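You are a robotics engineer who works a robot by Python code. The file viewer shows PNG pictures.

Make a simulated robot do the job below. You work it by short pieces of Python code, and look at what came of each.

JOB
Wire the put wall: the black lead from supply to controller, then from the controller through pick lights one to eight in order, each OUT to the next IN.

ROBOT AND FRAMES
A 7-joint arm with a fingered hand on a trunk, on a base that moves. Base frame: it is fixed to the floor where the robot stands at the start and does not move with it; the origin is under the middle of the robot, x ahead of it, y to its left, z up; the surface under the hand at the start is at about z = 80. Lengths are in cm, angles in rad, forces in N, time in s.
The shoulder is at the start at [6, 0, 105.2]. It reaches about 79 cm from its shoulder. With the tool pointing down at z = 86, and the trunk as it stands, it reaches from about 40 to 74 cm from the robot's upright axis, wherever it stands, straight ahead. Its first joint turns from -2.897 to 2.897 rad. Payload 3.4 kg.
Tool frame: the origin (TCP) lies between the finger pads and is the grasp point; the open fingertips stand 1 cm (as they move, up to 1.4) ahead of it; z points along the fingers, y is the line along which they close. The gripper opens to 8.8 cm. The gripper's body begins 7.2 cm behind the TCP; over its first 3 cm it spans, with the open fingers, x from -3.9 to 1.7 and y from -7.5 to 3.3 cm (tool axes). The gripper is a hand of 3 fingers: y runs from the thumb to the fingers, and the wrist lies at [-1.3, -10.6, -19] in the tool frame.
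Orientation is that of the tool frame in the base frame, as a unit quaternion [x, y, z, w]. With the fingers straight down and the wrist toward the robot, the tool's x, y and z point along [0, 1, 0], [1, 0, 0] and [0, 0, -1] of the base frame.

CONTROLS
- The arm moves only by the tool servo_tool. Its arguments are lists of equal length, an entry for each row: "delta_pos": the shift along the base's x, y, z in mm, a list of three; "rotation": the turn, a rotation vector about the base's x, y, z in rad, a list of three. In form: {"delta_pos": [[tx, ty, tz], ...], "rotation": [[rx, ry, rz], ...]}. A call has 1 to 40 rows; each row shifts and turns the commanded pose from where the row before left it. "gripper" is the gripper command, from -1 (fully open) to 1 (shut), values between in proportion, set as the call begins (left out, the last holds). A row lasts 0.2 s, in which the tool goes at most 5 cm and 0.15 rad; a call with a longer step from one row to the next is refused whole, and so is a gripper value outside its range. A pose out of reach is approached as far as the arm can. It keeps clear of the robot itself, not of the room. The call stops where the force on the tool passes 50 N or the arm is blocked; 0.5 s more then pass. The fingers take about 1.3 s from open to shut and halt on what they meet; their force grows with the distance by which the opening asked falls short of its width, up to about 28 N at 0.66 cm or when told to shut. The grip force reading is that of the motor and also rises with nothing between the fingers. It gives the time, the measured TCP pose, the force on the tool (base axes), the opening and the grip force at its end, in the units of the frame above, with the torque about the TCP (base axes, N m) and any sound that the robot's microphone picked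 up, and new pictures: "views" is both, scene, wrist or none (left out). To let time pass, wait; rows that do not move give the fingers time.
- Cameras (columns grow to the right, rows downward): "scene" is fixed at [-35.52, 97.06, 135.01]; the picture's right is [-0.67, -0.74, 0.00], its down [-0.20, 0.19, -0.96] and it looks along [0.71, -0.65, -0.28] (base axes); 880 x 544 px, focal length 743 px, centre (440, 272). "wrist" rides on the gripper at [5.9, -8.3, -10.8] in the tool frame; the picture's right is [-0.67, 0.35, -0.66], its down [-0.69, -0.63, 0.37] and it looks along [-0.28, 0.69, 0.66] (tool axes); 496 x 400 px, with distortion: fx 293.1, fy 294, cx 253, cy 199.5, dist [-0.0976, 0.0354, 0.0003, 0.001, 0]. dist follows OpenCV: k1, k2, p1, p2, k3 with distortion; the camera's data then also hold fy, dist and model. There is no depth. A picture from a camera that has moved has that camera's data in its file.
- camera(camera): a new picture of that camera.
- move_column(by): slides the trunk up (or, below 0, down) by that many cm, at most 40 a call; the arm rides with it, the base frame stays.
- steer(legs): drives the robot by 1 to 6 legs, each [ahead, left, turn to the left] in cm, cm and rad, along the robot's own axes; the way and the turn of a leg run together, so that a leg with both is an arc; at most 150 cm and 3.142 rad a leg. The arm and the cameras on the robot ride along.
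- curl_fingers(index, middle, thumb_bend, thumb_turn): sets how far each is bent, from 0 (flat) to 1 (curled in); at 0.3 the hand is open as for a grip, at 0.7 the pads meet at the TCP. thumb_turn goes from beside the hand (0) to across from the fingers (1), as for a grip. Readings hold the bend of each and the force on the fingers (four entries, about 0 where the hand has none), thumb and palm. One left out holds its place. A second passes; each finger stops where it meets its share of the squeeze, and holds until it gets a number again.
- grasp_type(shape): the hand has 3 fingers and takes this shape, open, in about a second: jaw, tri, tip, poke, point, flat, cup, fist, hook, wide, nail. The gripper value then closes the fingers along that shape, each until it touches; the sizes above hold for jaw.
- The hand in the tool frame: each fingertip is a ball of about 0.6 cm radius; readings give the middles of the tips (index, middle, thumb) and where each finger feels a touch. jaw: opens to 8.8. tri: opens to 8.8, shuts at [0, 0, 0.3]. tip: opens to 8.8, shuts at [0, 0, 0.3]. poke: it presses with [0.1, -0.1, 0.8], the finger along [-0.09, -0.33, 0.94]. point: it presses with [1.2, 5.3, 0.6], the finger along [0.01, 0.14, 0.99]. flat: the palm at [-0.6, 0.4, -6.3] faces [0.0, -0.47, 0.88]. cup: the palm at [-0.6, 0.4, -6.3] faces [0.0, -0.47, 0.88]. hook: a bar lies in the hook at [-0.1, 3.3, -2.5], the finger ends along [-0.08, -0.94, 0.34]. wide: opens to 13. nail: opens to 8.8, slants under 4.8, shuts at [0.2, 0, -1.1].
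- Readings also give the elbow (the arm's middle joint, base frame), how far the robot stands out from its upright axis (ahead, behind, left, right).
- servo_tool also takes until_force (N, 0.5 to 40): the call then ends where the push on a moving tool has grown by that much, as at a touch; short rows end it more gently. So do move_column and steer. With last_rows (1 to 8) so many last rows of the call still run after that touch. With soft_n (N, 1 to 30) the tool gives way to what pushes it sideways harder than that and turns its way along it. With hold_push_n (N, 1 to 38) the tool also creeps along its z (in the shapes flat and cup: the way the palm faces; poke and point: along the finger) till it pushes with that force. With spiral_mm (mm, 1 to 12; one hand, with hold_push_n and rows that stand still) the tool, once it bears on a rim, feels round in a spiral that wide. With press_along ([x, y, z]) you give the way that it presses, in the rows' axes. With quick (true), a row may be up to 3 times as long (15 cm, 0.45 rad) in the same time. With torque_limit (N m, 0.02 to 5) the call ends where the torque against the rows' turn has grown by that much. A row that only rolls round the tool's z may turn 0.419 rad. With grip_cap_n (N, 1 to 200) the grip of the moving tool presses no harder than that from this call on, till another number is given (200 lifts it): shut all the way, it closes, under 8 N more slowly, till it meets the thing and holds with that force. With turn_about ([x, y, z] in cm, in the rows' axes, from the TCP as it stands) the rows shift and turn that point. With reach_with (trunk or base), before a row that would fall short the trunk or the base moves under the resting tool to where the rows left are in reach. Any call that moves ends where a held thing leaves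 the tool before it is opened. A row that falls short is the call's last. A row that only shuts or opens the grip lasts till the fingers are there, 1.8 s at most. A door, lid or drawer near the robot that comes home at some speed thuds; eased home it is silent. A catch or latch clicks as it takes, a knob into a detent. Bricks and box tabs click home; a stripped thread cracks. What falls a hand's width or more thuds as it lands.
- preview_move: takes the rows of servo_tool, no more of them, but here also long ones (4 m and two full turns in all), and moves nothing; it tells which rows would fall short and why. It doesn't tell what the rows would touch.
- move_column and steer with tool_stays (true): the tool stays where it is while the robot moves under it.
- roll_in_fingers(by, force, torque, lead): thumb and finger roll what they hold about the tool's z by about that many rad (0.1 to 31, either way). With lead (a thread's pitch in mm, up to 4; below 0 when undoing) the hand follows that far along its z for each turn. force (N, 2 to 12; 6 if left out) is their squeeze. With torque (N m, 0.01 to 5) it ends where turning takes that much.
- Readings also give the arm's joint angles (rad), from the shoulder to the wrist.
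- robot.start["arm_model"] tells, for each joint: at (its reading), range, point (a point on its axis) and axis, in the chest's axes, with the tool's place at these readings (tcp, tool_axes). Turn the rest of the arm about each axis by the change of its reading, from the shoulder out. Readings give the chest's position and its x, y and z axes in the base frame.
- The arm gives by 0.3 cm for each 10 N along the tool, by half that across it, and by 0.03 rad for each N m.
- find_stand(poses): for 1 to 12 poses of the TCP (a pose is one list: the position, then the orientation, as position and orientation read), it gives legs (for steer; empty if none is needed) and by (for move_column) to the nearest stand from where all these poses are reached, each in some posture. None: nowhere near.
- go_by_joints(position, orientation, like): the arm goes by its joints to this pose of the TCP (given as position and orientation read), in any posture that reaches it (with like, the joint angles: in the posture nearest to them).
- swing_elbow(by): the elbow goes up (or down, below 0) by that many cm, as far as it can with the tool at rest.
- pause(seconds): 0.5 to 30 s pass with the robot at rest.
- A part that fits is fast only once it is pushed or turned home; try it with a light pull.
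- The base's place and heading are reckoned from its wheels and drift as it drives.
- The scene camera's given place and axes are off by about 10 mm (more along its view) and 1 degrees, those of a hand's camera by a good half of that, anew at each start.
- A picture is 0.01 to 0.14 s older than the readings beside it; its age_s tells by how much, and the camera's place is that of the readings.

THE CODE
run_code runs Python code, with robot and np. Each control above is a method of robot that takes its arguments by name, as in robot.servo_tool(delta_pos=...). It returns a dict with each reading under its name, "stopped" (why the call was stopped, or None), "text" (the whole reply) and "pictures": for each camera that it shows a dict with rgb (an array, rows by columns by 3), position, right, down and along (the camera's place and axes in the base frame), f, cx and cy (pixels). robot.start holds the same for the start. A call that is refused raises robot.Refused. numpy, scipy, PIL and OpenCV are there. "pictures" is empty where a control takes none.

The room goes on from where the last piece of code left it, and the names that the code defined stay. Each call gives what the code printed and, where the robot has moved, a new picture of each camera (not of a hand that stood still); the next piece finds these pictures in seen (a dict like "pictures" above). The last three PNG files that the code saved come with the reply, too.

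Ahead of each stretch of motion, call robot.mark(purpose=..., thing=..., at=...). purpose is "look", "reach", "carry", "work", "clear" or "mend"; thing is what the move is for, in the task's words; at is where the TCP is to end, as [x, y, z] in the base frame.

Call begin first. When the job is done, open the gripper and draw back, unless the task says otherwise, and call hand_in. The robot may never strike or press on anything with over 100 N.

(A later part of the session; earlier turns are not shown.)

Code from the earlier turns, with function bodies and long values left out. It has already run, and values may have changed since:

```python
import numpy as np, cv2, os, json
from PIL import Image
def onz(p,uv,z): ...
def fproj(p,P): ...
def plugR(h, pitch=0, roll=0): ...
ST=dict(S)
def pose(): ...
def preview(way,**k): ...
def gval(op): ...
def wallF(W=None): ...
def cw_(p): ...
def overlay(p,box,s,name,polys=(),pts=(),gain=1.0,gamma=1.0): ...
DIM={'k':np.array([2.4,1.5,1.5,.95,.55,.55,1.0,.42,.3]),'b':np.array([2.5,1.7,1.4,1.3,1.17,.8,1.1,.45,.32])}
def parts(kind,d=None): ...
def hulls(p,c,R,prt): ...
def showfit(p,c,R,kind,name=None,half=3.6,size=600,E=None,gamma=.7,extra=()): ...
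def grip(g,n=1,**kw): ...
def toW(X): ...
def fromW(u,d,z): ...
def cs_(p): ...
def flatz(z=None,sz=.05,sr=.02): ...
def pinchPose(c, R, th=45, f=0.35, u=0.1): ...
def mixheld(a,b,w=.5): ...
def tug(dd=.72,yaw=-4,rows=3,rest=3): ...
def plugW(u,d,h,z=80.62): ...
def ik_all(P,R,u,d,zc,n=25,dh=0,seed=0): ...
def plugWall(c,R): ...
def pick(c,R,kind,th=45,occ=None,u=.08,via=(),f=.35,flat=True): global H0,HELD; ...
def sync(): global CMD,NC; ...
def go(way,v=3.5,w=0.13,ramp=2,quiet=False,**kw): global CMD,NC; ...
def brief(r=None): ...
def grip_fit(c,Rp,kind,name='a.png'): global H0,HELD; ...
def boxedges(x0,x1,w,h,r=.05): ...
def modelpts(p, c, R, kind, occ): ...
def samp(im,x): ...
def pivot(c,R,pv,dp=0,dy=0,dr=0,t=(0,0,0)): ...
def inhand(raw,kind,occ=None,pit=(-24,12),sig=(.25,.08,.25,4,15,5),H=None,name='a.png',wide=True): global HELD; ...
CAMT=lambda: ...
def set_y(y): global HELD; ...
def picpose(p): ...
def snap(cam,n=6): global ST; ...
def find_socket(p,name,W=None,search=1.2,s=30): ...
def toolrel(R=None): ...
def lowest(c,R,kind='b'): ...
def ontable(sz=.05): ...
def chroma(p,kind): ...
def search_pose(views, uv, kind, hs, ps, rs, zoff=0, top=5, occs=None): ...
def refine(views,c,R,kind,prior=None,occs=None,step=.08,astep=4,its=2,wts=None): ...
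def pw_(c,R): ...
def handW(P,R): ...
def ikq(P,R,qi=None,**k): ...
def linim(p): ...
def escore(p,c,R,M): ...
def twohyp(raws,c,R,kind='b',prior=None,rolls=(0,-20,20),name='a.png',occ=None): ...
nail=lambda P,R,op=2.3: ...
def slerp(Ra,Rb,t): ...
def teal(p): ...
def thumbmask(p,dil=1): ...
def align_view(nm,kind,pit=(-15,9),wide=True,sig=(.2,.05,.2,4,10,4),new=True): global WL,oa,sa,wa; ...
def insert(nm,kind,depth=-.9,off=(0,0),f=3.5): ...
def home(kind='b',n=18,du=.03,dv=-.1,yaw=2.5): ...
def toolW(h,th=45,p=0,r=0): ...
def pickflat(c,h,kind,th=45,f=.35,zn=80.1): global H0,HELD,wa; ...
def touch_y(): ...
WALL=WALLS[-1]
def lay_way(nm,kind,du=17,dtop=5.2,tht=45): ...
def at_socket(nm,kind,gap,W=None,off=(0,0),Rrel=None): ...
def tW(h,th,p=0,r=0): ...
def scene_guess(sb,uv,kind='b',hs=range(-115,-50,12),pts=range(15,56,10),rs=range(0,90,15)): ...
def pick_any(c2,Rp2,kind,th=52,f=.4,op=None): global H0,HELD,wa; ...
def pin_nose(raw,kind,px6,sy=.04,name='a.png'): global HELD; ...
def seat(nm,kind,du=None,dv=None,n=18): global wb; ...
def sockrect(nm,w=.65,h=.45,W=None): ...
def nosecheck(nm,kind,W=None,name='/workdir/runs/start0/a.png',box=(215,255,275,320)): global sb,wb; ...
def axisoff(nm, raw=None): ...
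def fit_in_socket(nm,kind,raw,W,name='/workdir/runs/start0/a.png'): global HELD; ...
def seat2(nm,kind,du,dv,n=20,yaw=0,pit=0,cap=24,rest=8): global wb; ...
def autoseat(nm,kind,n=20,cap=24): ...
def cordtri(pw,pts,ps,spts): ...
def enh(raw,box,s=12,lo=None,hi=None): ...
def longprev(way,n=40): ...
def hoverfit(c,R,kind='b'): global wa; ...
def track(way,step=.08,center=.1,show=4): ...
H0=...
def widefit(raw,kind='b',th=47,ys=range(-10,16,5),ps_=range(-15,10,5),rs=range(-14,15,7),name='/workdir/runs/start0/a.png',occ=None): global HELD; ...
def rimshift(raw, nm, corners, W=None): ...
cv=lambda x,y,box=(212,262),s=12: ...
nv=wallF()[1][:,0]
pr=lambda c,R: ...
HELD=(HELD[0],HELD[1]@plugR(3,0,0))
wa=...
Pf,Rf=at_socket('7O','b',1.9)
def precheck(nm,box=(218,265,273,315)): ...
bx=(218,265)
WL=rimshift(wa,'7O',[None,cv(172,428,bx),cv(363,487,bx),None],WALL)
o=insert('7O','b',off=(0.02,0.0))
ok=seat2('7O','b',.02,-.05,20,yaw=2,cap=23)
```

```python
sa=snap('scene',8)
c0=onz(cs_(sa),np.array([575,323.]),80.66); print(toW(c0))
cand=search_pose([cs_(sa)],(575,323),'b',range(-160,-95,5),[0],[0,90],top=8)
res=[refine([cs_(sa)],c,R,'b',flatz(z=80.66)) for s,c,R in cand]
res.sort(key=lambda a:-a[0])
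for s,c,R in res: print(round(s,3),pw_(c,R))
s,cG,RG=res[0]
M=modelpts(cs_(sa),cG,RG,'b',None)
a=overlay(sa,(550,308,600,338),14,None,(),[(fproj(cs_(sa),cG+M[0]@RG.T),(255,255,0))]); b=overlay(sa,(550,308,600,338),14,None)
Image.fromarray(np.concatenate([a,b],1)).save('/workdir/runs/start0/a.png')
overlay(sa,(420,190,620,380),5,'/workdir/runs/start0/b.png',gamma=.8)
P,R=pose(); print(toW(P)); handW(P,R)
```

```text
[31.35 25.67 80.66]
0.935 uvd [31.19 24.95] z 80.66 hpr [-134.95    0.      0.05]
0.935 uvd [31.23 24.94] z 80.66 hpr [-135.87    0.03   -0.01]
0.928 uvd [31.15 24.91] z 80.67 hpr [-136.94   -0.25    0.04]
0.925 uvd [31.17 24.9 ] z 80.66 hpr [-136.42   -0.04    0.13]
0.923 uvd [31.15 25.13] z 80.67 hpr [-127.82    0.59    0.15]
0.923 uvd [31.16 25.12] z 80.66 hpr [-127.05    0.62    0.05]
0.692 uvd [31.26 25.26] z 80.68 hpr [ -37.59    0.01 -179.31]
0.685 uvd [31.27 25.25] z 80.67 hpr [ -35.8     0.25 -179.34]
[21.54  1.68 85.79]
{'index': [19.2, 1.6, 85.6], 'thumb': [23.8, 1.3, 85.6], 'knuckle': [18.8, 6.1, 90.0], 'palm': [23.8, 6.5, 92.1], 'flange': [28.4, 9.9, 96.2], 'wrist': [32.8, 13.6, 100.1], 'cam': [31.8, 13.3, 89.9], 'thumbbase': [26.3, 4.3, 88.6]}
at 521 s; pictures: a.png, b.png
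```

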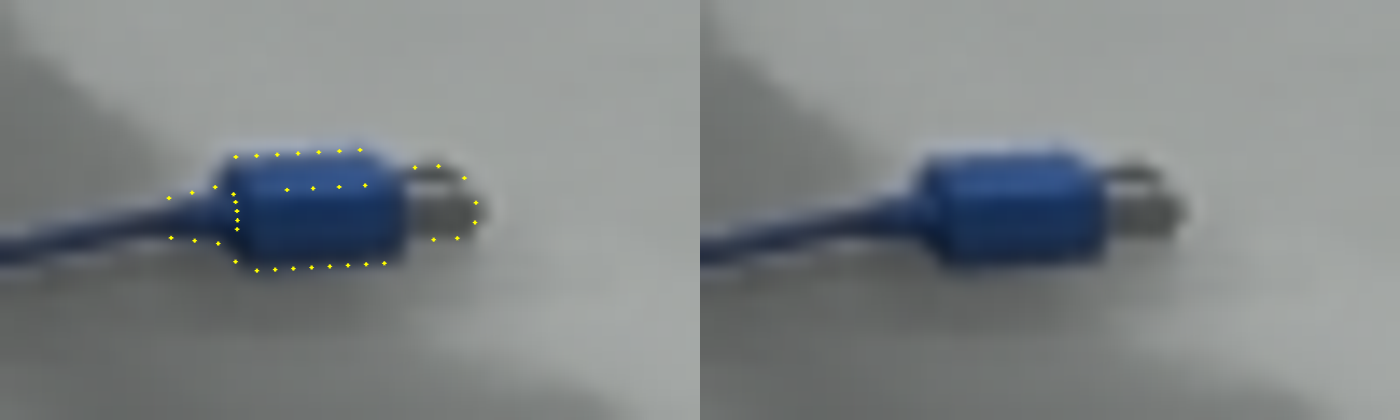

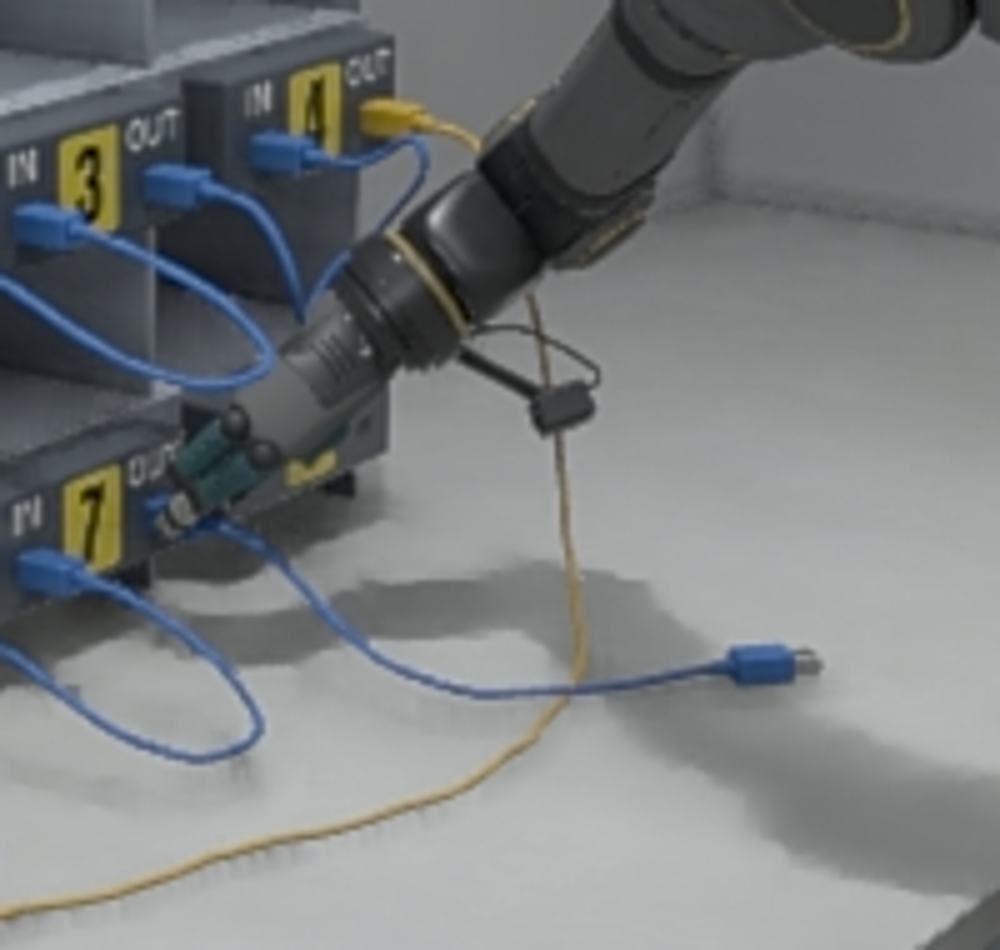

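```python
P,R=pose()
hG=-133; TH=48
cG=fromW(31.2,25.0,80.66); RG=wallF()[1]@plugR(hG)
Pg,Rg=pinchPose(cG,RG,TH,f=.4)
Ph=Pg+[0,0,2.8]-RG[:,0]*.5
way=[(P-nv*2.6+[0,0,1.8],R),(fromW(21.5,12.5,87.5),tW(-4,45)),(fromW(25,19,86.3),tW(-50,47)),(fromW(28.5,22.7,85.2),tW(-100,48)),(Ph,Rg)]
for a in way: print(toW(a[0])); handW(*a)
o=longprev(way+[(Pg,Rg)])
o=preview(way,v=3,w=.13,ramp=2)
```

```text
[21.54  4.28 87.59]
{'index': [19.2, 4.2, 87.4], 'thumb': [23.8, 3.9, 87.4], 'knuckle': [18.8, 8.7, 91.8], 'palm': [23.8, 9.1, 93.9], 'flange': [28.4, 12.5, 98.0], 'wrist': [32.8, 16.2, 101.9], 'cam': [31.8, 15.9, 91.7], 'thumbbase': [26.3, 6.9, 90.4]}
[21.5 12.5 87.5]
{'index': [19.2, 12.1, 87.3], 'thumb': [23.8, 12.4, 87.3], 'knuckle': [18.2, 16.5, 91.7], 'palm': [23.1, 17.6, 93.9], 'flange': [27.3, 21.5, 97.9], 'wrist': [31.2, 25.7, 101.9], 'cam': [30.2, 25.3, 91.6], 'thumbbase': [25.9, 15.6, 90.3]}
[25.  19.  86.3]
{'index': [23.7, 17.1, 86.1], 'thumb': [26.6, 20.6, 86.1], 'knuckle': [19.7, 19.5, 90.4], 'palm': [22.3, 23.9, 92.5], 'flange': [22.3, 29.6, 96.4], 'wrist': [21.8, 35.5, 100.2], 'cam': [21.7, 34.3, 90.0], 'thumbbase': [25.7, 24.4, 89.0]}
[28.5 22.7 85.2]
{'index': [29.1, 20.5, 85.0], 'thumb': [28.3, 25.0, 85.0], 'knuckle': [24.6, 19.0, 89.2], 'palm': [23.0, 23.8, 91.3], 'flange': [18.4, 27.4, 95.1], 'wrist': [13.6, 30.8, 98.9], 'cam': [14.7, 30.0, 88.7], 'thumbbase': [24.8, 26.7, 87.9]}
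[30.37 24.22 83.77]
{'index': [32.1, 22.7, 83.6], 'thumb': [29.0, 26.1, 83.6], 'knuckle': [29.2, 19.0, 87.8], 'palm': [25.1, 22.1, 89.9], 'flange': [19.4, 22.7, 93.7], 'wrist': [13.4, 22.9, 97.5], 'cam': [14.8, 22.8, 87.2], 'thumbbase': [25.1, 25.6, 86.5]}
[ 1  2  5  8 10 11] every row is in reach

24 rows; every row is in reach
fingertips at the last pose, as now bent (base frame): [[56.1, -23.2, 83.5], [56.9, -19.7, 87.6], [54.5, -21.9, 83.5]]
at 521 s; pictures: scene, wrist
```

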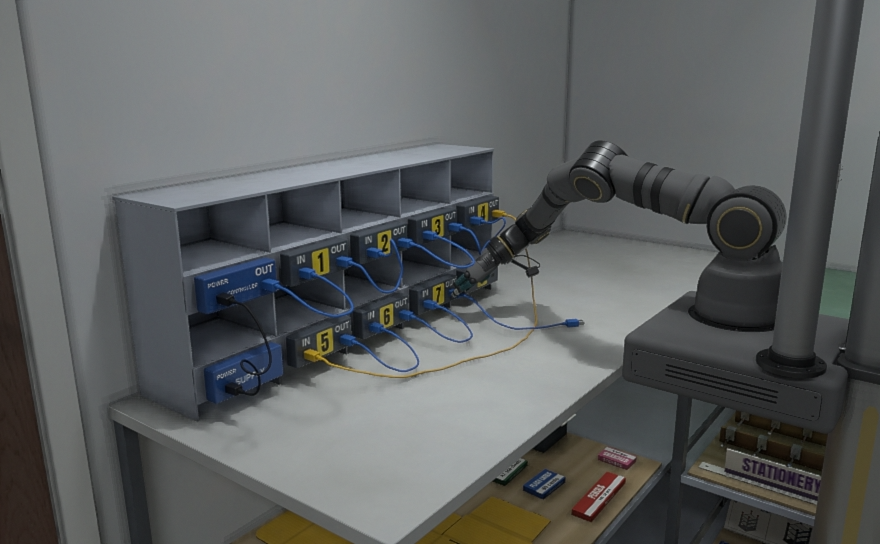

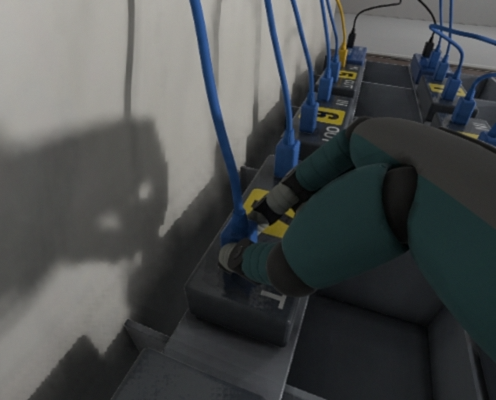

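```python
robot.mark(purpose='clear',thing='plug in pick light 7 OUT',at=way[0][0].round(1).tolist())
grip(gval(3.3),grip_cap_n=12); sync()
robot.mark(purpose='reach',thing='free plug of the lead from 7 OUT',at=Pg.round(1).tolist())
o=go(way,v=3,w=.13,ramp=2,gripper=gval(3.1))
print(o['stopped'])
sa=snap('scene',6)
c1,R1=hoverfit(cG,RG)
```

```text
t 522.8 pos [75.95, -9.27, 85.81] F [0.7, 0.4, -0.26] open 3.43 ff [0.0, 0.0, 0.1] q [-0.07  1.25 -0.66  1.17 -1.29 -1.24  0.02] elb z 115.9   
t 528.2 pos [55.44, -22.43, 83.82] F [0.2, 0.2, 0.1] open 2.97 ff [0.0, 0.0, 0.1] q [-0.57  0.99 -0.54  1.82  2.33 -0.79 -1.78] elb z 122.05   
   err [-0.2  -0.05  0.05] [-0.09 -0.03 -0.01]
None
plug [ 55.13 -23.31  80.62] h,p,r [-120.29    0.16    0.02] n [102] med [np.float64(0.1)] sd [0.01 0.05 0.02] [0.52 0.2  0.3 ] 
uvd [31.19 24.91] z 80.62 hpr [-131.69    0.16    0.02]
at 528 s; pictures: scene, wrist, a.png
```

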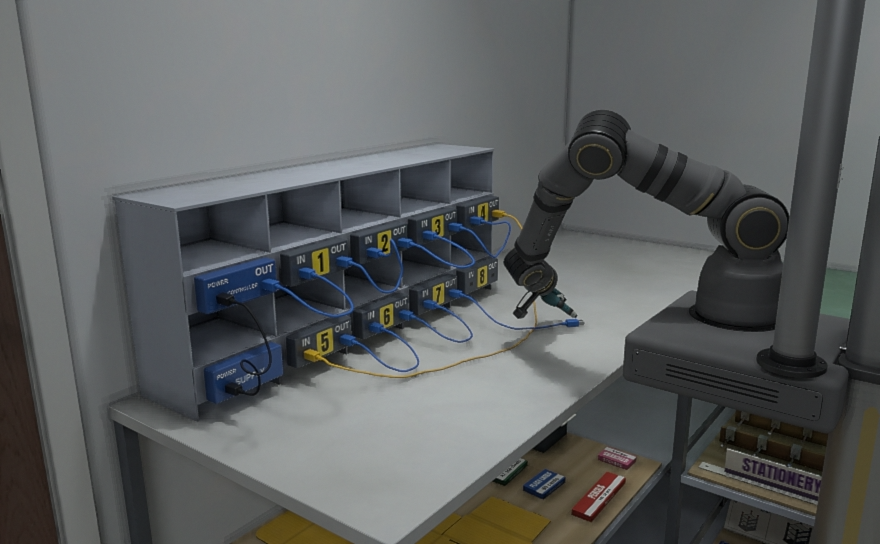

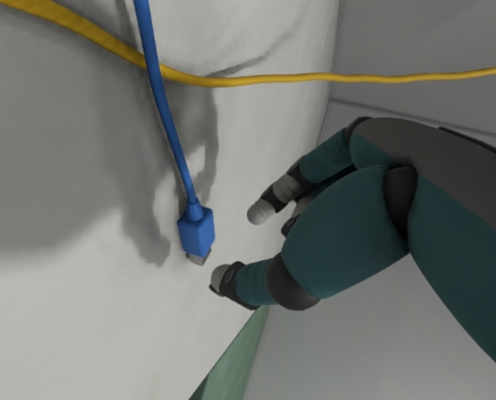

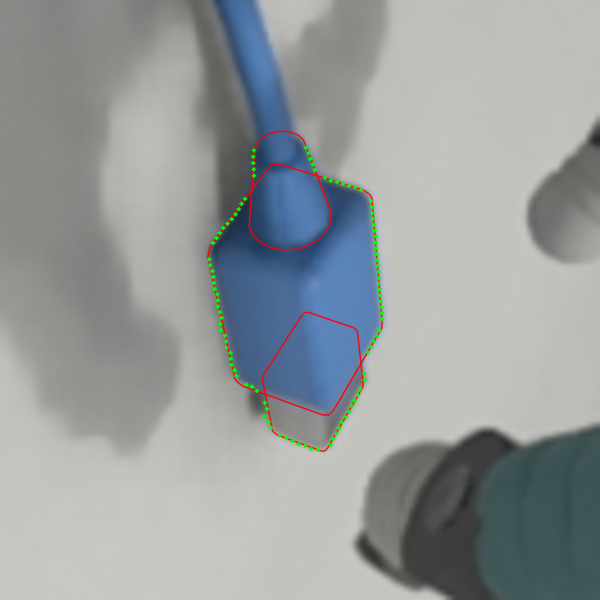

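```python
outs=twohyp([wa,sa],c1,R1,name='/workdir/runs/start0/a.png')
a=overlay(wa,(165,190,235,280),9,None,gamma=.8); b=overlay(sa,(555,305,595,340),810/35,None)
Image.fromarray(np.concatenate([a,b[:810]],1)).save('/workdir/runs/start0/b.png')
```

```text
0 [np.float64(0.861), np.float64(0.861), np.float64(0.861)] uvd [31.21 24.9 ] z 80.60 hpr [-132.55   -0.24    0.36] low 79.92
90 [np.float64(0.764), np.float64(0.762), np.float64(0.756)] uvd [31.48 24.94] z 80.45 hpr [-136.39    1.48   91.17] low 79.63
at 528 s; pictures: a.png, b.png
```

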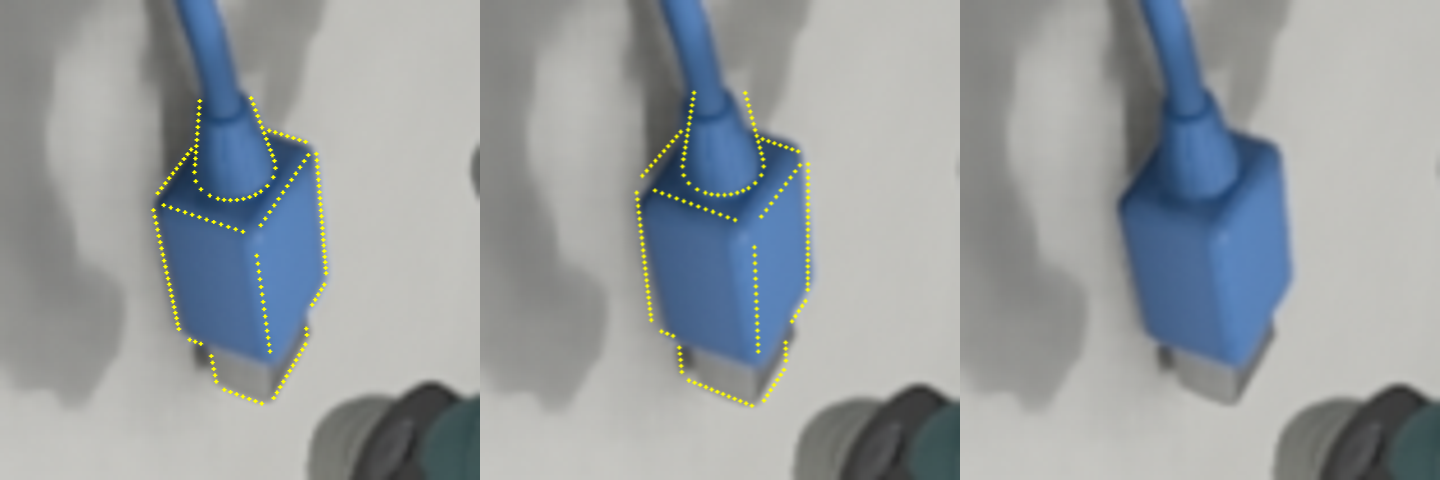

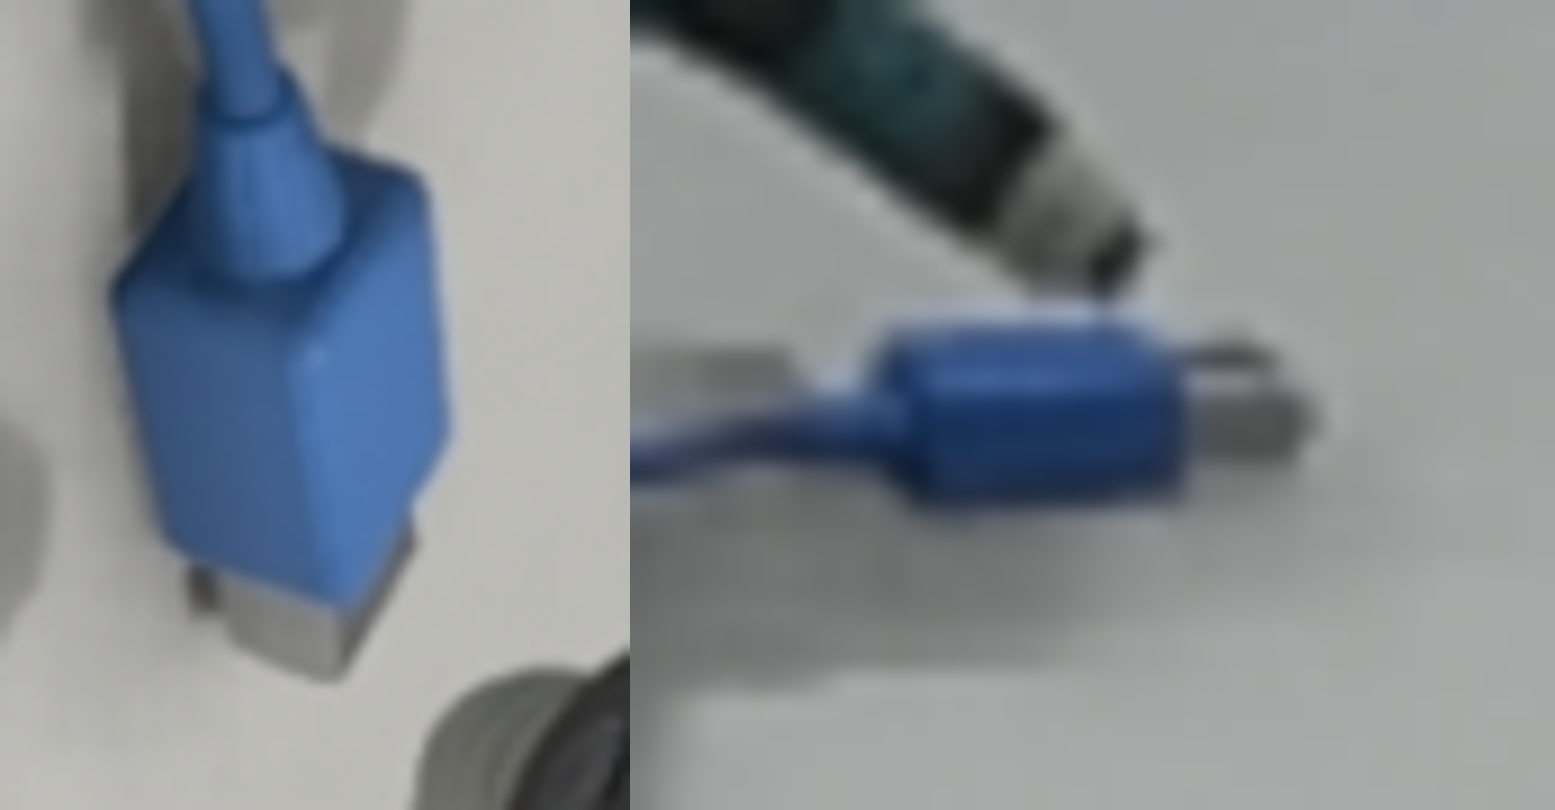

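```python
L=[(k,v) for k,v in list(globals().items()) if isinstance(v,dict) and 'rgb' in v and v['rgb'].shape[0]==400]
print([k for k,v in L])
ims=[]
for k,v in L[-36:]:
    im=np.array(Image.fromarray(v['rgb']).crop((160,170,300,310)).resize((210,210),Image.BICUBIC)); cv2.putText(im,k,(3,15),0,.55,(255,0,0),1); ims.append(im)
while len(ims)%7: ims.append(np.zeros_like(ims[0]))
Image.fromarray(np.concatenate([np.concatenate(ims[i:i+7],1) for i in range(0,len(ims),7)],0)).save('/workdir/runs/start0/a.png')
print(DIM)
```

```text
['p', 'w0', 'w1', 'w2', 'w3', 'w4', 'pw', 'w5', 'w6', 'w7', 'w8', 'w9', 'w10', 'w11', 'w12', 'w13', 'w14', 'wa', 'wg', 'wb', 'po', 'raw']
{'k': array([2.57, 1.57, 1.35, 1.  , 0.53, 0.53, 1.  , 0.44, 0.29]), 'b': array([2.55, 1.57, 1.36, 1.18, 1.17, 0.8 , 1.1 , 0.46, 0.27]), 's': array([2.55, 1.36, 1.57, 1.18, 0.8 , 1.17, 1.1 , 0.46, 0.27])}
at 528 s; pictures: a.png
```

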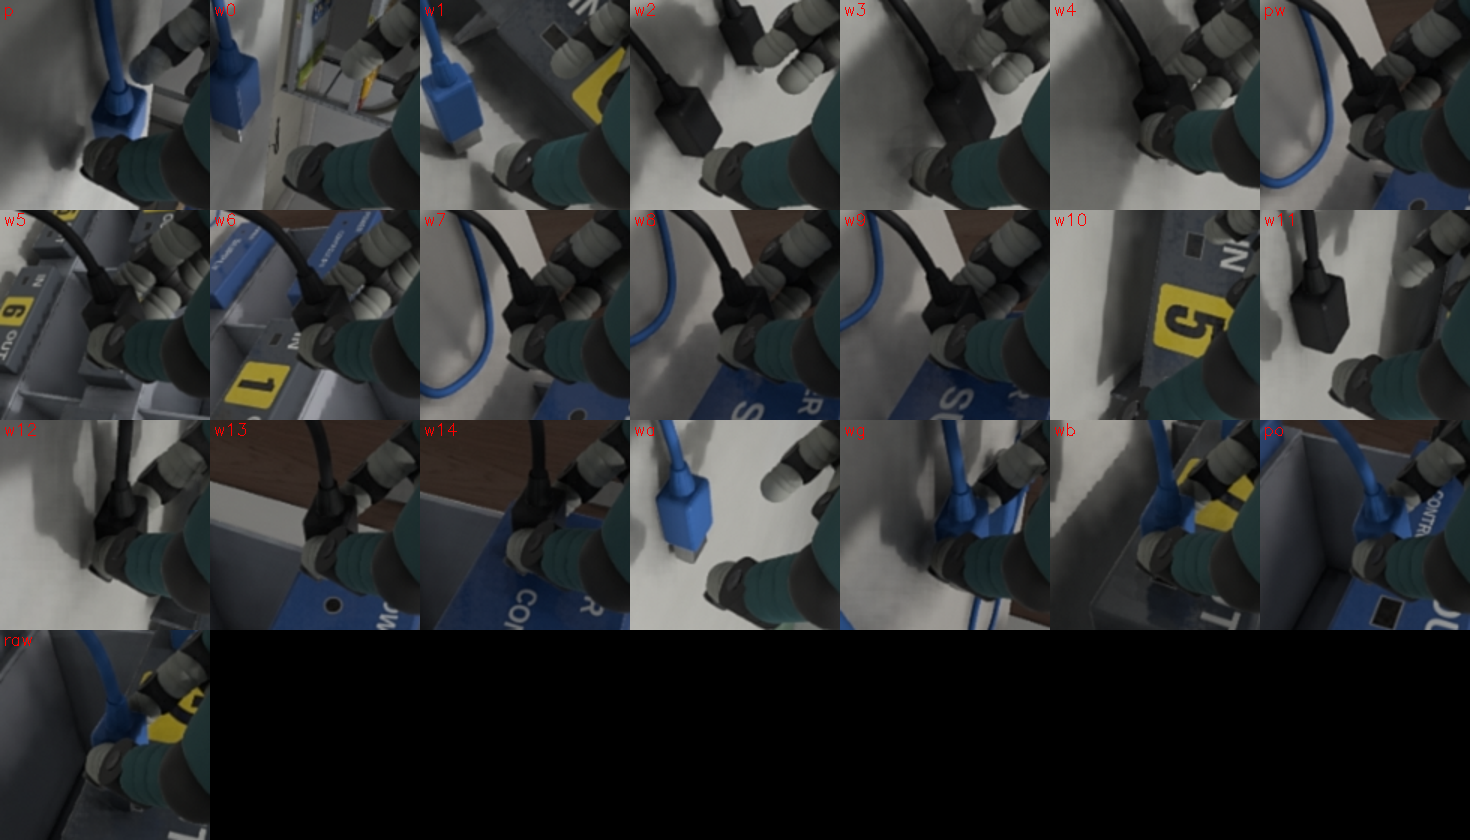

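```python
cG=(c1+outs[0][1])/2; cG[2]=80.64; hG=-132.1
robot.mark(purpose='reach',thing='free plug of the lead from 7 OUT',at=pinchPose(cG,wallF()[1]@plugR(hG),48,f=.4)[0].round(1).tolist())
o=pickflat(cG,hG,'b',48,f=.4,zn=80.2)
c2,Q2=widefit(wa,th=48)
```

```text
t 529.9 pos [55.27, -22.78, 80.91] F [0.6, -0.4, -0.4] open 2.97 ff [0.0, 0.1, 0.1] q [-0.57  1.08 -0.54  1.79  2.34 -0.74 -1.74] elb z 119.79   
   err [-0.19 -0.   -0.2 ] [-0.06 -0.03 -0.25]
t 531.5 pos [55.26, -22.8, 80.93] F [0.37, 0.02, 0.09] open 1.02 ff [12.3, 0.0, 11.9] q [-0.57  1.08 -0.54  1.79  2.34 -0.74 -1.74] elb z 119.79   [[0.12, 0.78, 0.41], None, [-0.02, -0.88, 0.24]]
inhand 0.80 [ 0.05 -0.01 -0.03 -1.3  -0.36 -0.93] alt pitch [-0.28 -0.26 -0.31] | rel wall hpr [-133.4    -0.36   -0.93] tip uvd [ 32.87 -19.63  26.78] pinch in plug [-0.34  0.01  0.03]
HELD [-0.21 -0.04  0.57] [-0.83  2.6  -0.97]
0.811 uvd [30.97 25.1 ] z 80.65 hpr [-133.66   -0.88   -3.06] rel45 [-1.09  2.08 -3.12] index [-0.24  1.02 -0.06] thumb [-0.26 -1.24  0.05]
0.81 uvd [31.  25.1] z 80.65 hpr [-133.72   -1.04   -3.08] rel45 [-1.16  1.92 -3.14] index [-0.27  1.   -0.06] thumb [-0.28 -1.26  0.05]
0.809 uvd [31.01 25.1 ] z 80.64 hpr [-133.61   -0.87   -2.92] rel45 [-1.04  2.09 -2.97] index [-0.27  0.99 -0.05] thumb [-0.29 -1.27  0.06]
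0.809 uvd [30.95 25.1 ] z 80.66 hpr [-133.55   -0.99   -3.22] rel45 [-0.98  1.97 -3.26] index [-0.23  1.03 -0.07] thumb [-0.25 -1.23  0.04]
at 531 s; pictures: scene, wrist, a.png
```

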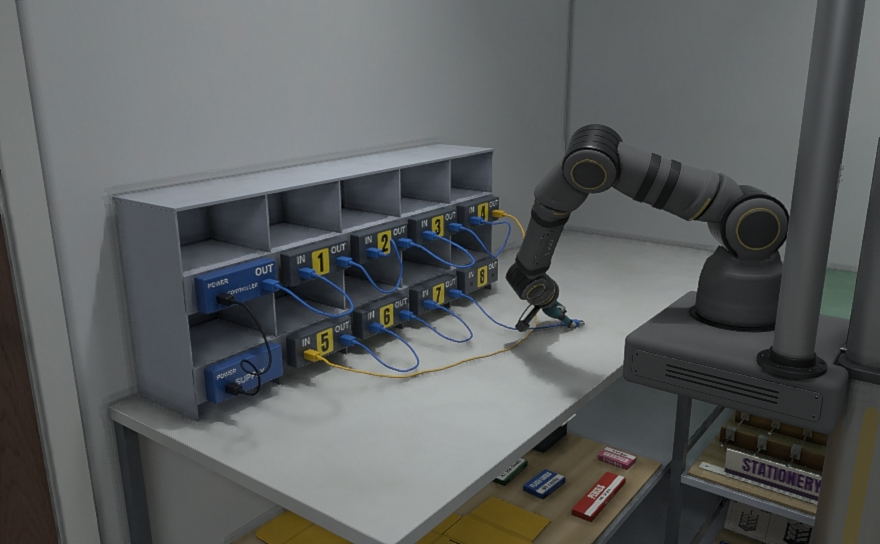

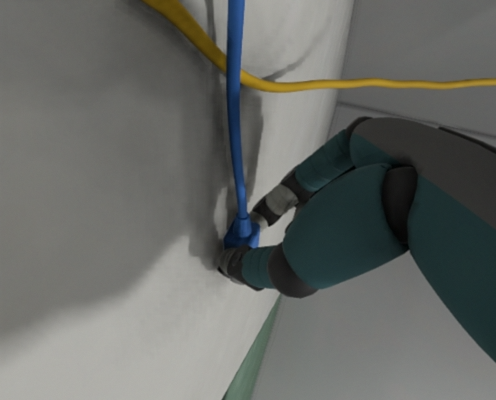

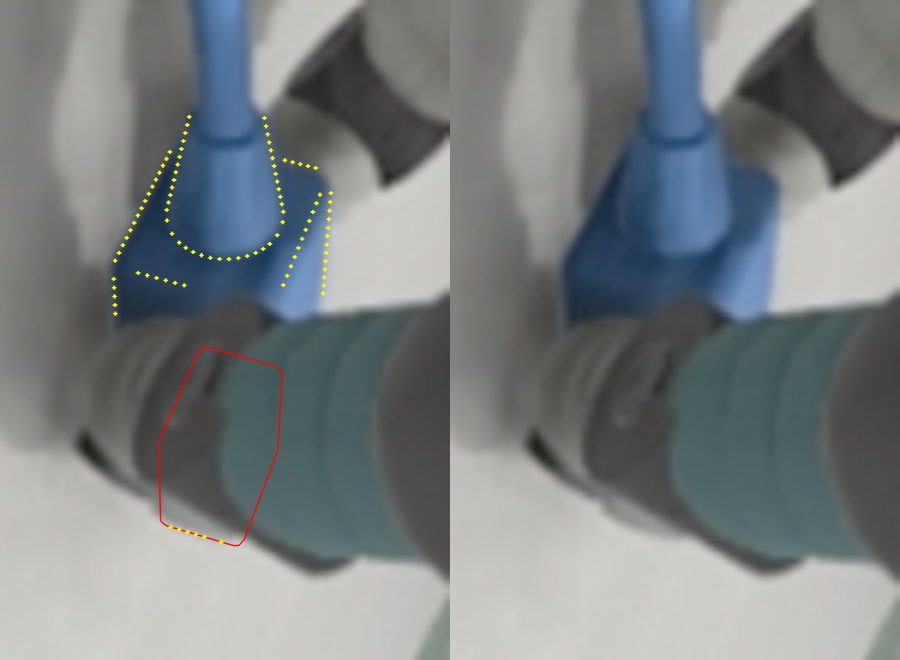

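```python
HELD=((H0[0]+HELD[0])/2,slerp(H0[1],HELD[1],.4)); H0=HELD
P,R=pose(); Pf,Rf=at_socket('8I','b',1.9)
print(toW(Pf),Pf)
way=[(P+[0,0,3],slerp(R,Rf,.03)),(fromW(29.5,23.3,85.4),slerp(R,Rf,.28)),(fromW(27.8,19.3,85.8),slerp(R,Rf,.62)),(fromW(27.3,14,85.8),slerp(R,Rf,.92)),(Pf-nv*3.5,Rf),(Pf,Rf)]
for a in way: print(toW(a[0])); handW(*a)
o=longprev(way+[(Pf+nv*3.6,Rf)])
o=preview(way,v=2,w=.12,ramp=3)
```

```text
[29.43  4.87 85.48] [ 74.42 -17.64  85.48]
[30.7  24.69 83.84]
{'index': [32.3, 23.0, 83.6], 'thumb': [29.4, 26.6, 83.6], 'knuckle': [29.1, 19.6, 87.9], 'palm': [25.3, 23.0, 89.9], 'flange': [19.6, 24.0, 93.8], 'wrist': [13.8, 24.7, 97.5], 'cam': [15.1, 24.5, 87.3], 'thumbbase': [25.5, 26.4, 86.5]}
[29.5 23.3 85.4]
{'index': [29.9, 21.0, 85.2], 'thumb': [29.5, 25.6, 85.2], 'knuckle': [25.4, 19.9, 89.5], 'palm': [24.1, 24.9, 91.5], 'flange': [20.0, 28.9, 95.4], 'wrist': [15.5, 32.7, 99.2], 'cam': [16.4, 31.8, 88.9], 'thumbbase': [26.2, 27.6, 88.1]}
[27.8 19.3 85.8]
{'index': [26.5, 17.4, 85.6], 'thumb': [29.4, 20.9, 85.6], 'knuckle': [22.6, 19.9, 89.9], 'palm': [25.2, 24.2, 91.9], 'flange': [25.2, 30.1, 95.8], 'wrist': [24.8, 36.0, 99.5], 'cam': [24.6, 34.6, 89.3], 'thumbbase': [28.6, 24.7, 88.4]}
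[27.3 14.  85.8]
{'index': [25.1, 13.4, 85.7], 'thumb': [29.6, 14.2, 85.5], 'knuckle': [23.7, 17.9, 90.0], 'palm': [28.6, 19.5, 91.9], 'flange': [32.4, 24.0, 95.7], 'wrist': [35.9, 28.8, 99.3], 'cam': [34.8, 27.8, 89.1], 'thumbbase': [31.4, 17.7, 88.4]}
[29.43  8.37 85.48]
{'index': [27.1, 8.2, 85.3], 'thumb': [31.7, 8.1, 85.2], 'knuckle': [26.6, 12.8, 89.6], 'palm': [31.7, 13.6, 91.6], 'flange': [36.3, 17.3, 95.3], 'wrist': [40.7, 21.3, 99.0], 'cam': [39.3, 20.5, 88.8], 'thumbbase': [34.2, 11.2, 88.0]}
[29.43  4.87 85.48]
{'index': [27.1, 4.7, 85.3], 'thumb': [31.7, 4.6, 85.2], 'knuckle': [26.6, 9.3, 89.6], 'palm': [31.7, 10.1, 91.6], 'flange': [36.3, 13.8, 95.3], 'wrist': [40.7, 17.8, 99.0], 'cam': [39.3, 17.0, 88.8], 'thumbbase': [34.2, 7.7, 88.0]}
[ 1  3  6  9 10 11 12] every row is in reach

27 rows; every row is in reach
fingertips at the last pose, as now bent (base frame): [[74.5, -16.6, 85.3], [71.9, -18.7, 89.1], [75.0, -18.9, 85.5]]
at 531 s; pictures: scene, wrist
```

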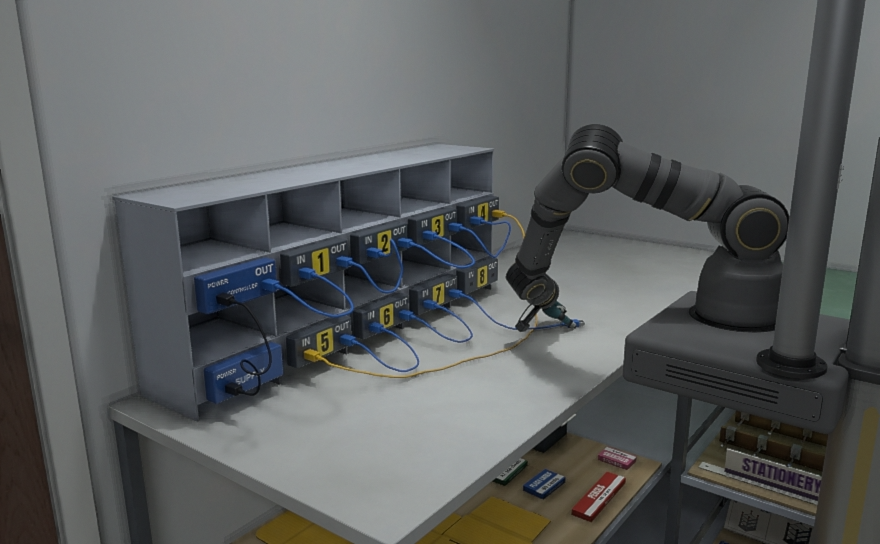

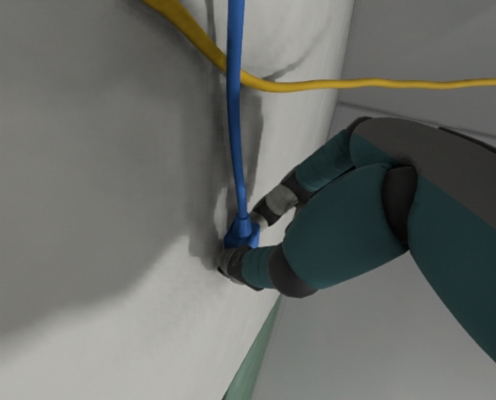

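```python
way=[(P+[0,0,3],slerp(R,Rf,.03)),(fromW(29.5,23.3,85.4),slerp(R,Rf,.28)),(fromW(27.6,19.3,85.8),slerp(R,Rf,.62)),(fromW(27.0,13.6,85.8),slerp(R,Rf,.92)),(fromW(28.8,8,85.55),Rf),(Pf,Rf)]
robot.mark(purpose='carry',thing='plug of the lead from 7 OUT to pick light 8 IN',at=Pf.round(1).tolist())
o=go(way,v=2,w=.12,ramp=3,grip_cap_n=14); print(o['stopped']); print(o['text'][:300])
set_y(touch_y()); c3,Q3=align_view('8I','b',pit=(-9,9),sig=(.2,.05,.2,3,8,4)); precheck('8I')
```

```text
t 538.0 pos [74.38, -17.72, 85.34] F [-0.3, 0.7, 0.7] open 0.73 ff [13.7, 0.0, 13.5] q [ 0.18  1.22 -0.52  1.2  -1.42 -1.29 -0.1 ] elb z 116.2   [[0.27, 0.2, 0.13], None, [-1.18, -0.7, -0.04]]
   err [-0.04 -0.08 -0.14] [-0.06  0.28  0.23]
None
t: 538.0
position: [74.38, -17.72, 85.34]
orientation: [-0.094, 0.912, 0.058, 0.396]
contact_force: [-0.3, 0.7, 0.7]
moment: [0.04, -0.02, 0.01]
opening: 0.73
finger_force: 14.6
shape: tip
bend: [0.72, 1.0, 0.65, 1.0]
finger forces: [13.7, 0.0, 0.1, 0.0, 13.5, 0.0]
fingertips: [[0.5, 0.33, 0.12], [-
w8I 8I
CW [-0.01  0.71  0.35] [-0.2   0.43 -0.22] WALL [ 73.41  12.19 100.26] 11.29
  w8I 1 mean [0.42 0.43] chi 0.32
local shift u,v,d [-0.01 -0.03  0.01]
inhand 0.38 [-0.18  0.01  0.23 -2.29 -9.   -3.62] alt pitch [-7.78 -8.8  -8.77] | rel wall hpr [-2.25 -8.68 -3.61] tip uvd [ 29.67 -14.48   2.36] pinch in plug [ 0.08  0.01 -0.31]
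at 538 s; pictures: scene, wrist, a.png, b.png
```

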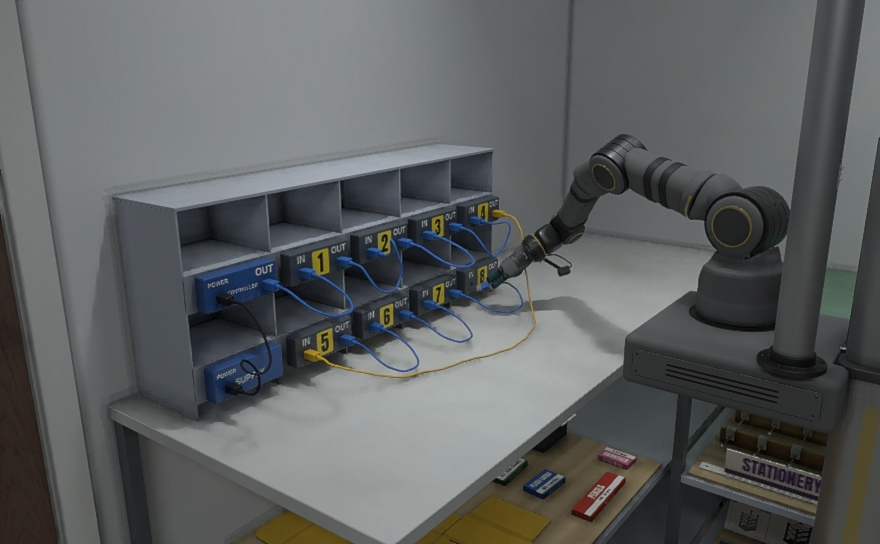

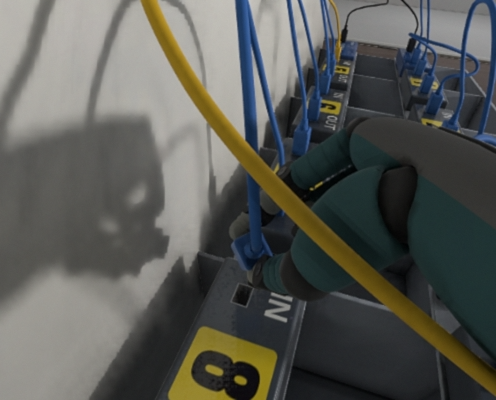

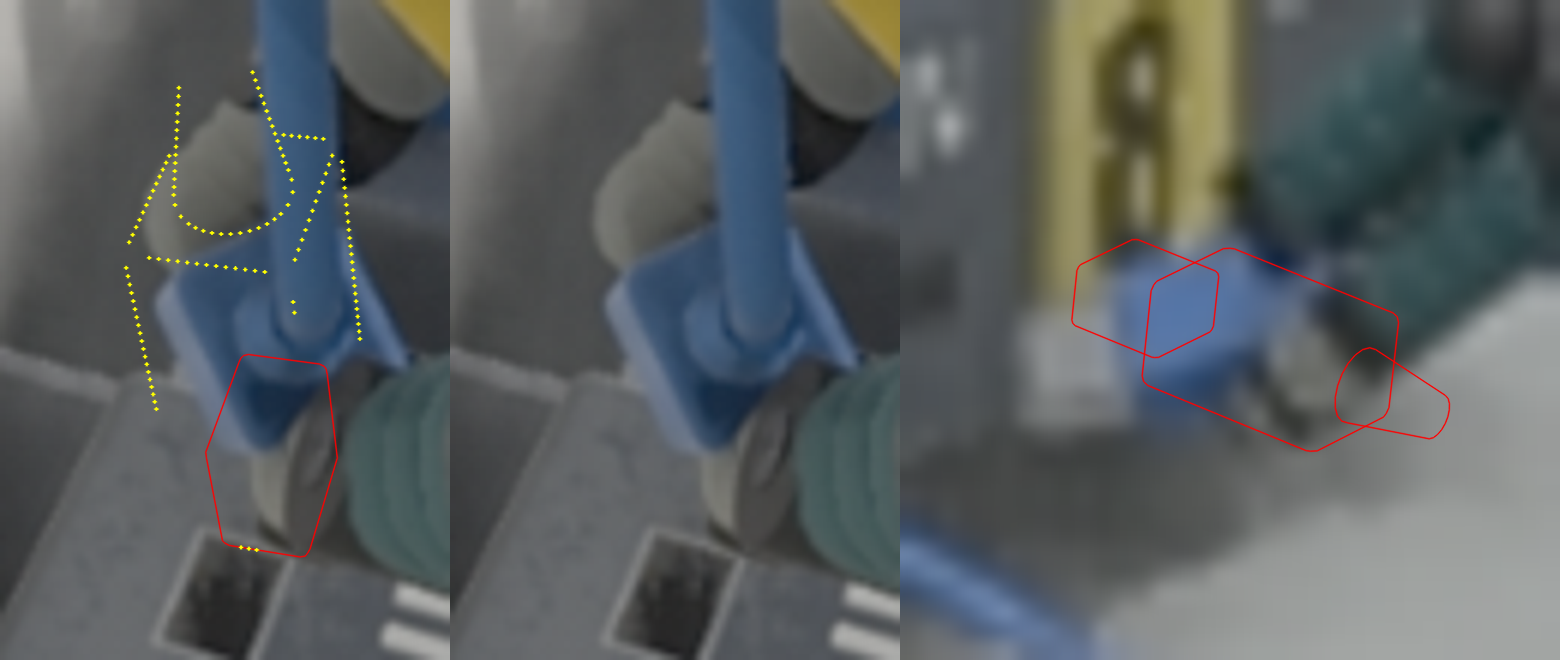

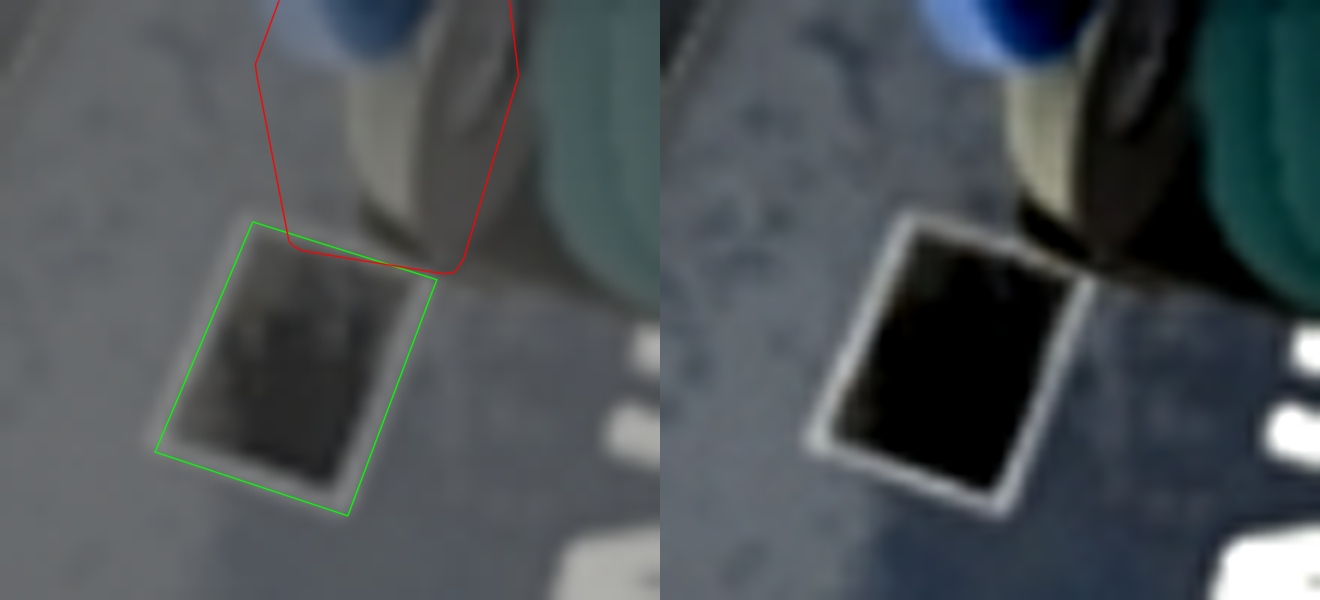

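```python
print(o['text'])
P,R=pose(); t=np.array(ST['fingertips']); print(t,[toW(P+R@x) for x in t])
V=[cw_(wa),cs_(sa)]
occ=thumbmask(wa,3)
# coarse: rear face centre seen at px in the wrist image
Rw=wallF()[1]; cand=[]
mid=P+R@((t[0]+t[2])/2)
px=(np.array([270,335.])+.5)/6-.5+[205,195]
ray=onz(V[0],px,85.)-V[0]['position']; ray/=np.linalg.norm(ray); dm=(mid-V[0]['position'])@ray; print('dm',dm)
for h in range(20,60,5):
  for p_ in range(-30,6,5):
    for r in range(-60,120,10):
      Q=Rw@plugR(h,p_,r)
      for dd in(-1.5,-.8):
        rear=V[0]['position']+ray*(dm+dd); c=rear+Q[:,0]*1.275
        M=modelpts(V[0],c,Q,'b',None)
        cand.append((max(escore(V[0],c+V[0]['right']*a+V[0]['down']*b,Q,M) for a in(-.08,0,.08) for b in(-.08,0,.08)),c,Q))
cand.sort(key=lambda a:-a[0])
res=[refine([V[0]],c,Q,'b',None,step=.06,astep=3) for s,c,Q in cand[:12]]; res.sort(key=lambda a:-a[0])
for s,c,Q in res: print(round(s,3),pw_(c,Q),'index',(P+R@t[0]-c)@Q,'thumb',(P+R@t[2]-c)@Q)
s,c,Q=res[0]; M=modelpts(V[0],c,Q,'b',None)
a=overlay(wa,(205,195,280,305),6,None,[(hulls(V[0],c,Q,parts('b'))[1][0],(255,0,0))],[(fproj(V[0],c+M[0]@Q.T),(255,255,0))],gamma=.6)
s_=showfit(V[1],c,Q,'b',size=a.shape[0],half=4)
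Image.fromarray(np.concatenate([a,s_],1)).save('/workdir/runs/start0/a.png')
overlay(sa,(440,230,560,330),10,'/workdir/runs/start0/b.png',gamma=.7);
```

```text
t: 538.0
position: [74.38, -17.72, 85.34]
orientation: [-0.094, 0.912, 0.058, 0.396]
contact_force: [-0.3, 0.7, 0.7]
moment: [0.04, -0.02, 0.01]
opening: 0.73
finger_force: 14.6
shape: tip
bend: [0.72, 1.0, 0.65, 1.0]
finger forces: [13.7, 0.0, 0.1, 0.0, 13.5, 0.0]
fingertips: [[0.5, 0.33, 0.12], [-0.65, -0.23, -4.91], [-1.37, -0.89, -0.01]]
touch: [[0.27, 0.2, 0.13], -, [-1.18, -0.7, -0.04]]
joint angles: [0.178, 1.215, -0.518, 1.197, -1.417, -1.29, -0.098]
elbow: [42.05, -17.93, 116.2]
joints allow a turn about the tool's z of: [6.283, -5.411]
trunk travel left (down, up): [-57.4, 1.6]
robot x, y, heading: [10.71, -17.63, 0.201]
stands out: [64.8, 27.8, 26.3, 28.8]
chest position: [10.48, -17.7, 110.12]
chest axes: [[0.9812, 0.1929, -0.0001], [-0.1929, 0.9812, -0.0002], [0.0001, 0.0002, 1.0]]
[[ 0.5   0.33  0.12]
 [-0.65 -0.23 -4.91]
 [-1.37 -0.89 -0.01]] [array([29.01,  5.14, 84.88]), array([29.75,  8.03, 89.13]), array([30.25,  3.95, 86.3 ])]
dm 14.425445233848988
0.648 uvd [29.21  4.3 ] z 85.71 hpr [ 37.35   5.89 -47.79] index [-0.46  1.11 -0.09] thumb [-0.41 -1.11 -0.4 ]
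0.603 uvd [29.23  4.14] z 85.53 hpr [ 39.72   4.35 -40.01] index [-0.58  1.07 -0.01] thumb [-0.56 -1.17 -0.03]
0.601 uvd [29.18  4.17] z 85.59 hpr [ 43.45   1.25 -42.55] index [-0.58  1.07  0.01] thumb [-0.59 -1.16 -0.11]
0.588 uvd [29.25  4.14] z 85.55 hpr [ 38.62   3.5  -40.43] index [-0.59  1.08 -0.  ] thumb [-0.51 -1.16 -0.03]
0.587 uvd [29.16  4.13] z 85.59 hpr [ 42.65   0.92 -41.51] index [-0.63  1.07 -0.01] thumb [-0.62 -1.16 -0.09]
0.586 uvd [29.25  4.24] z 85.63 hpr [34.89  1.37 45.67] index [-0.58 -0.04 -1.04] thumb [-0.34 -0.22  1.17]
0.577 uvd [29.25  4.12] z 85.68 hpr [ 37.31  -3.31 -41.75] index [-0.72  1.11 -0.02] thumb [-0.44 -1.11 -0.12]
0.57 uvd [29.22  4.15] z 85.63 hpr [35.77  1.93 45.84] index [-0.66 -0.02 -1.07] thumb [-0.46 -0.19  1.15]
0.558 uvd [29.23  4.08] z 85.66 hpr [ 37.11  -3.35 -42.73] index [-0.75  1.1   0.02] thumb [-0.47 -1.12 -0.11]
0.554 uvd [29.29  4.09] z 85.61 hpr [ 35.76   1.08 -44.66] index [-0.67  1.12  0.07] thumb [-0.45 -1.1  -0.12]
0.537 uvd [29.01  4.36] z 85.85 hpr [ 48.73  -4.82 -42.8 ] index [-0.6   1.06 -0.28] thumb [-0.62 -1.17 -0.4 ]
0.522 uvd [29.38  4.11] z 85.62 hpr [29.51  0.82 19.79] index [-0.7   0.53 -0.98] thumb [-0.29 -0.56  0.92]
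at 538 s; pictures: a.png, b.png
```

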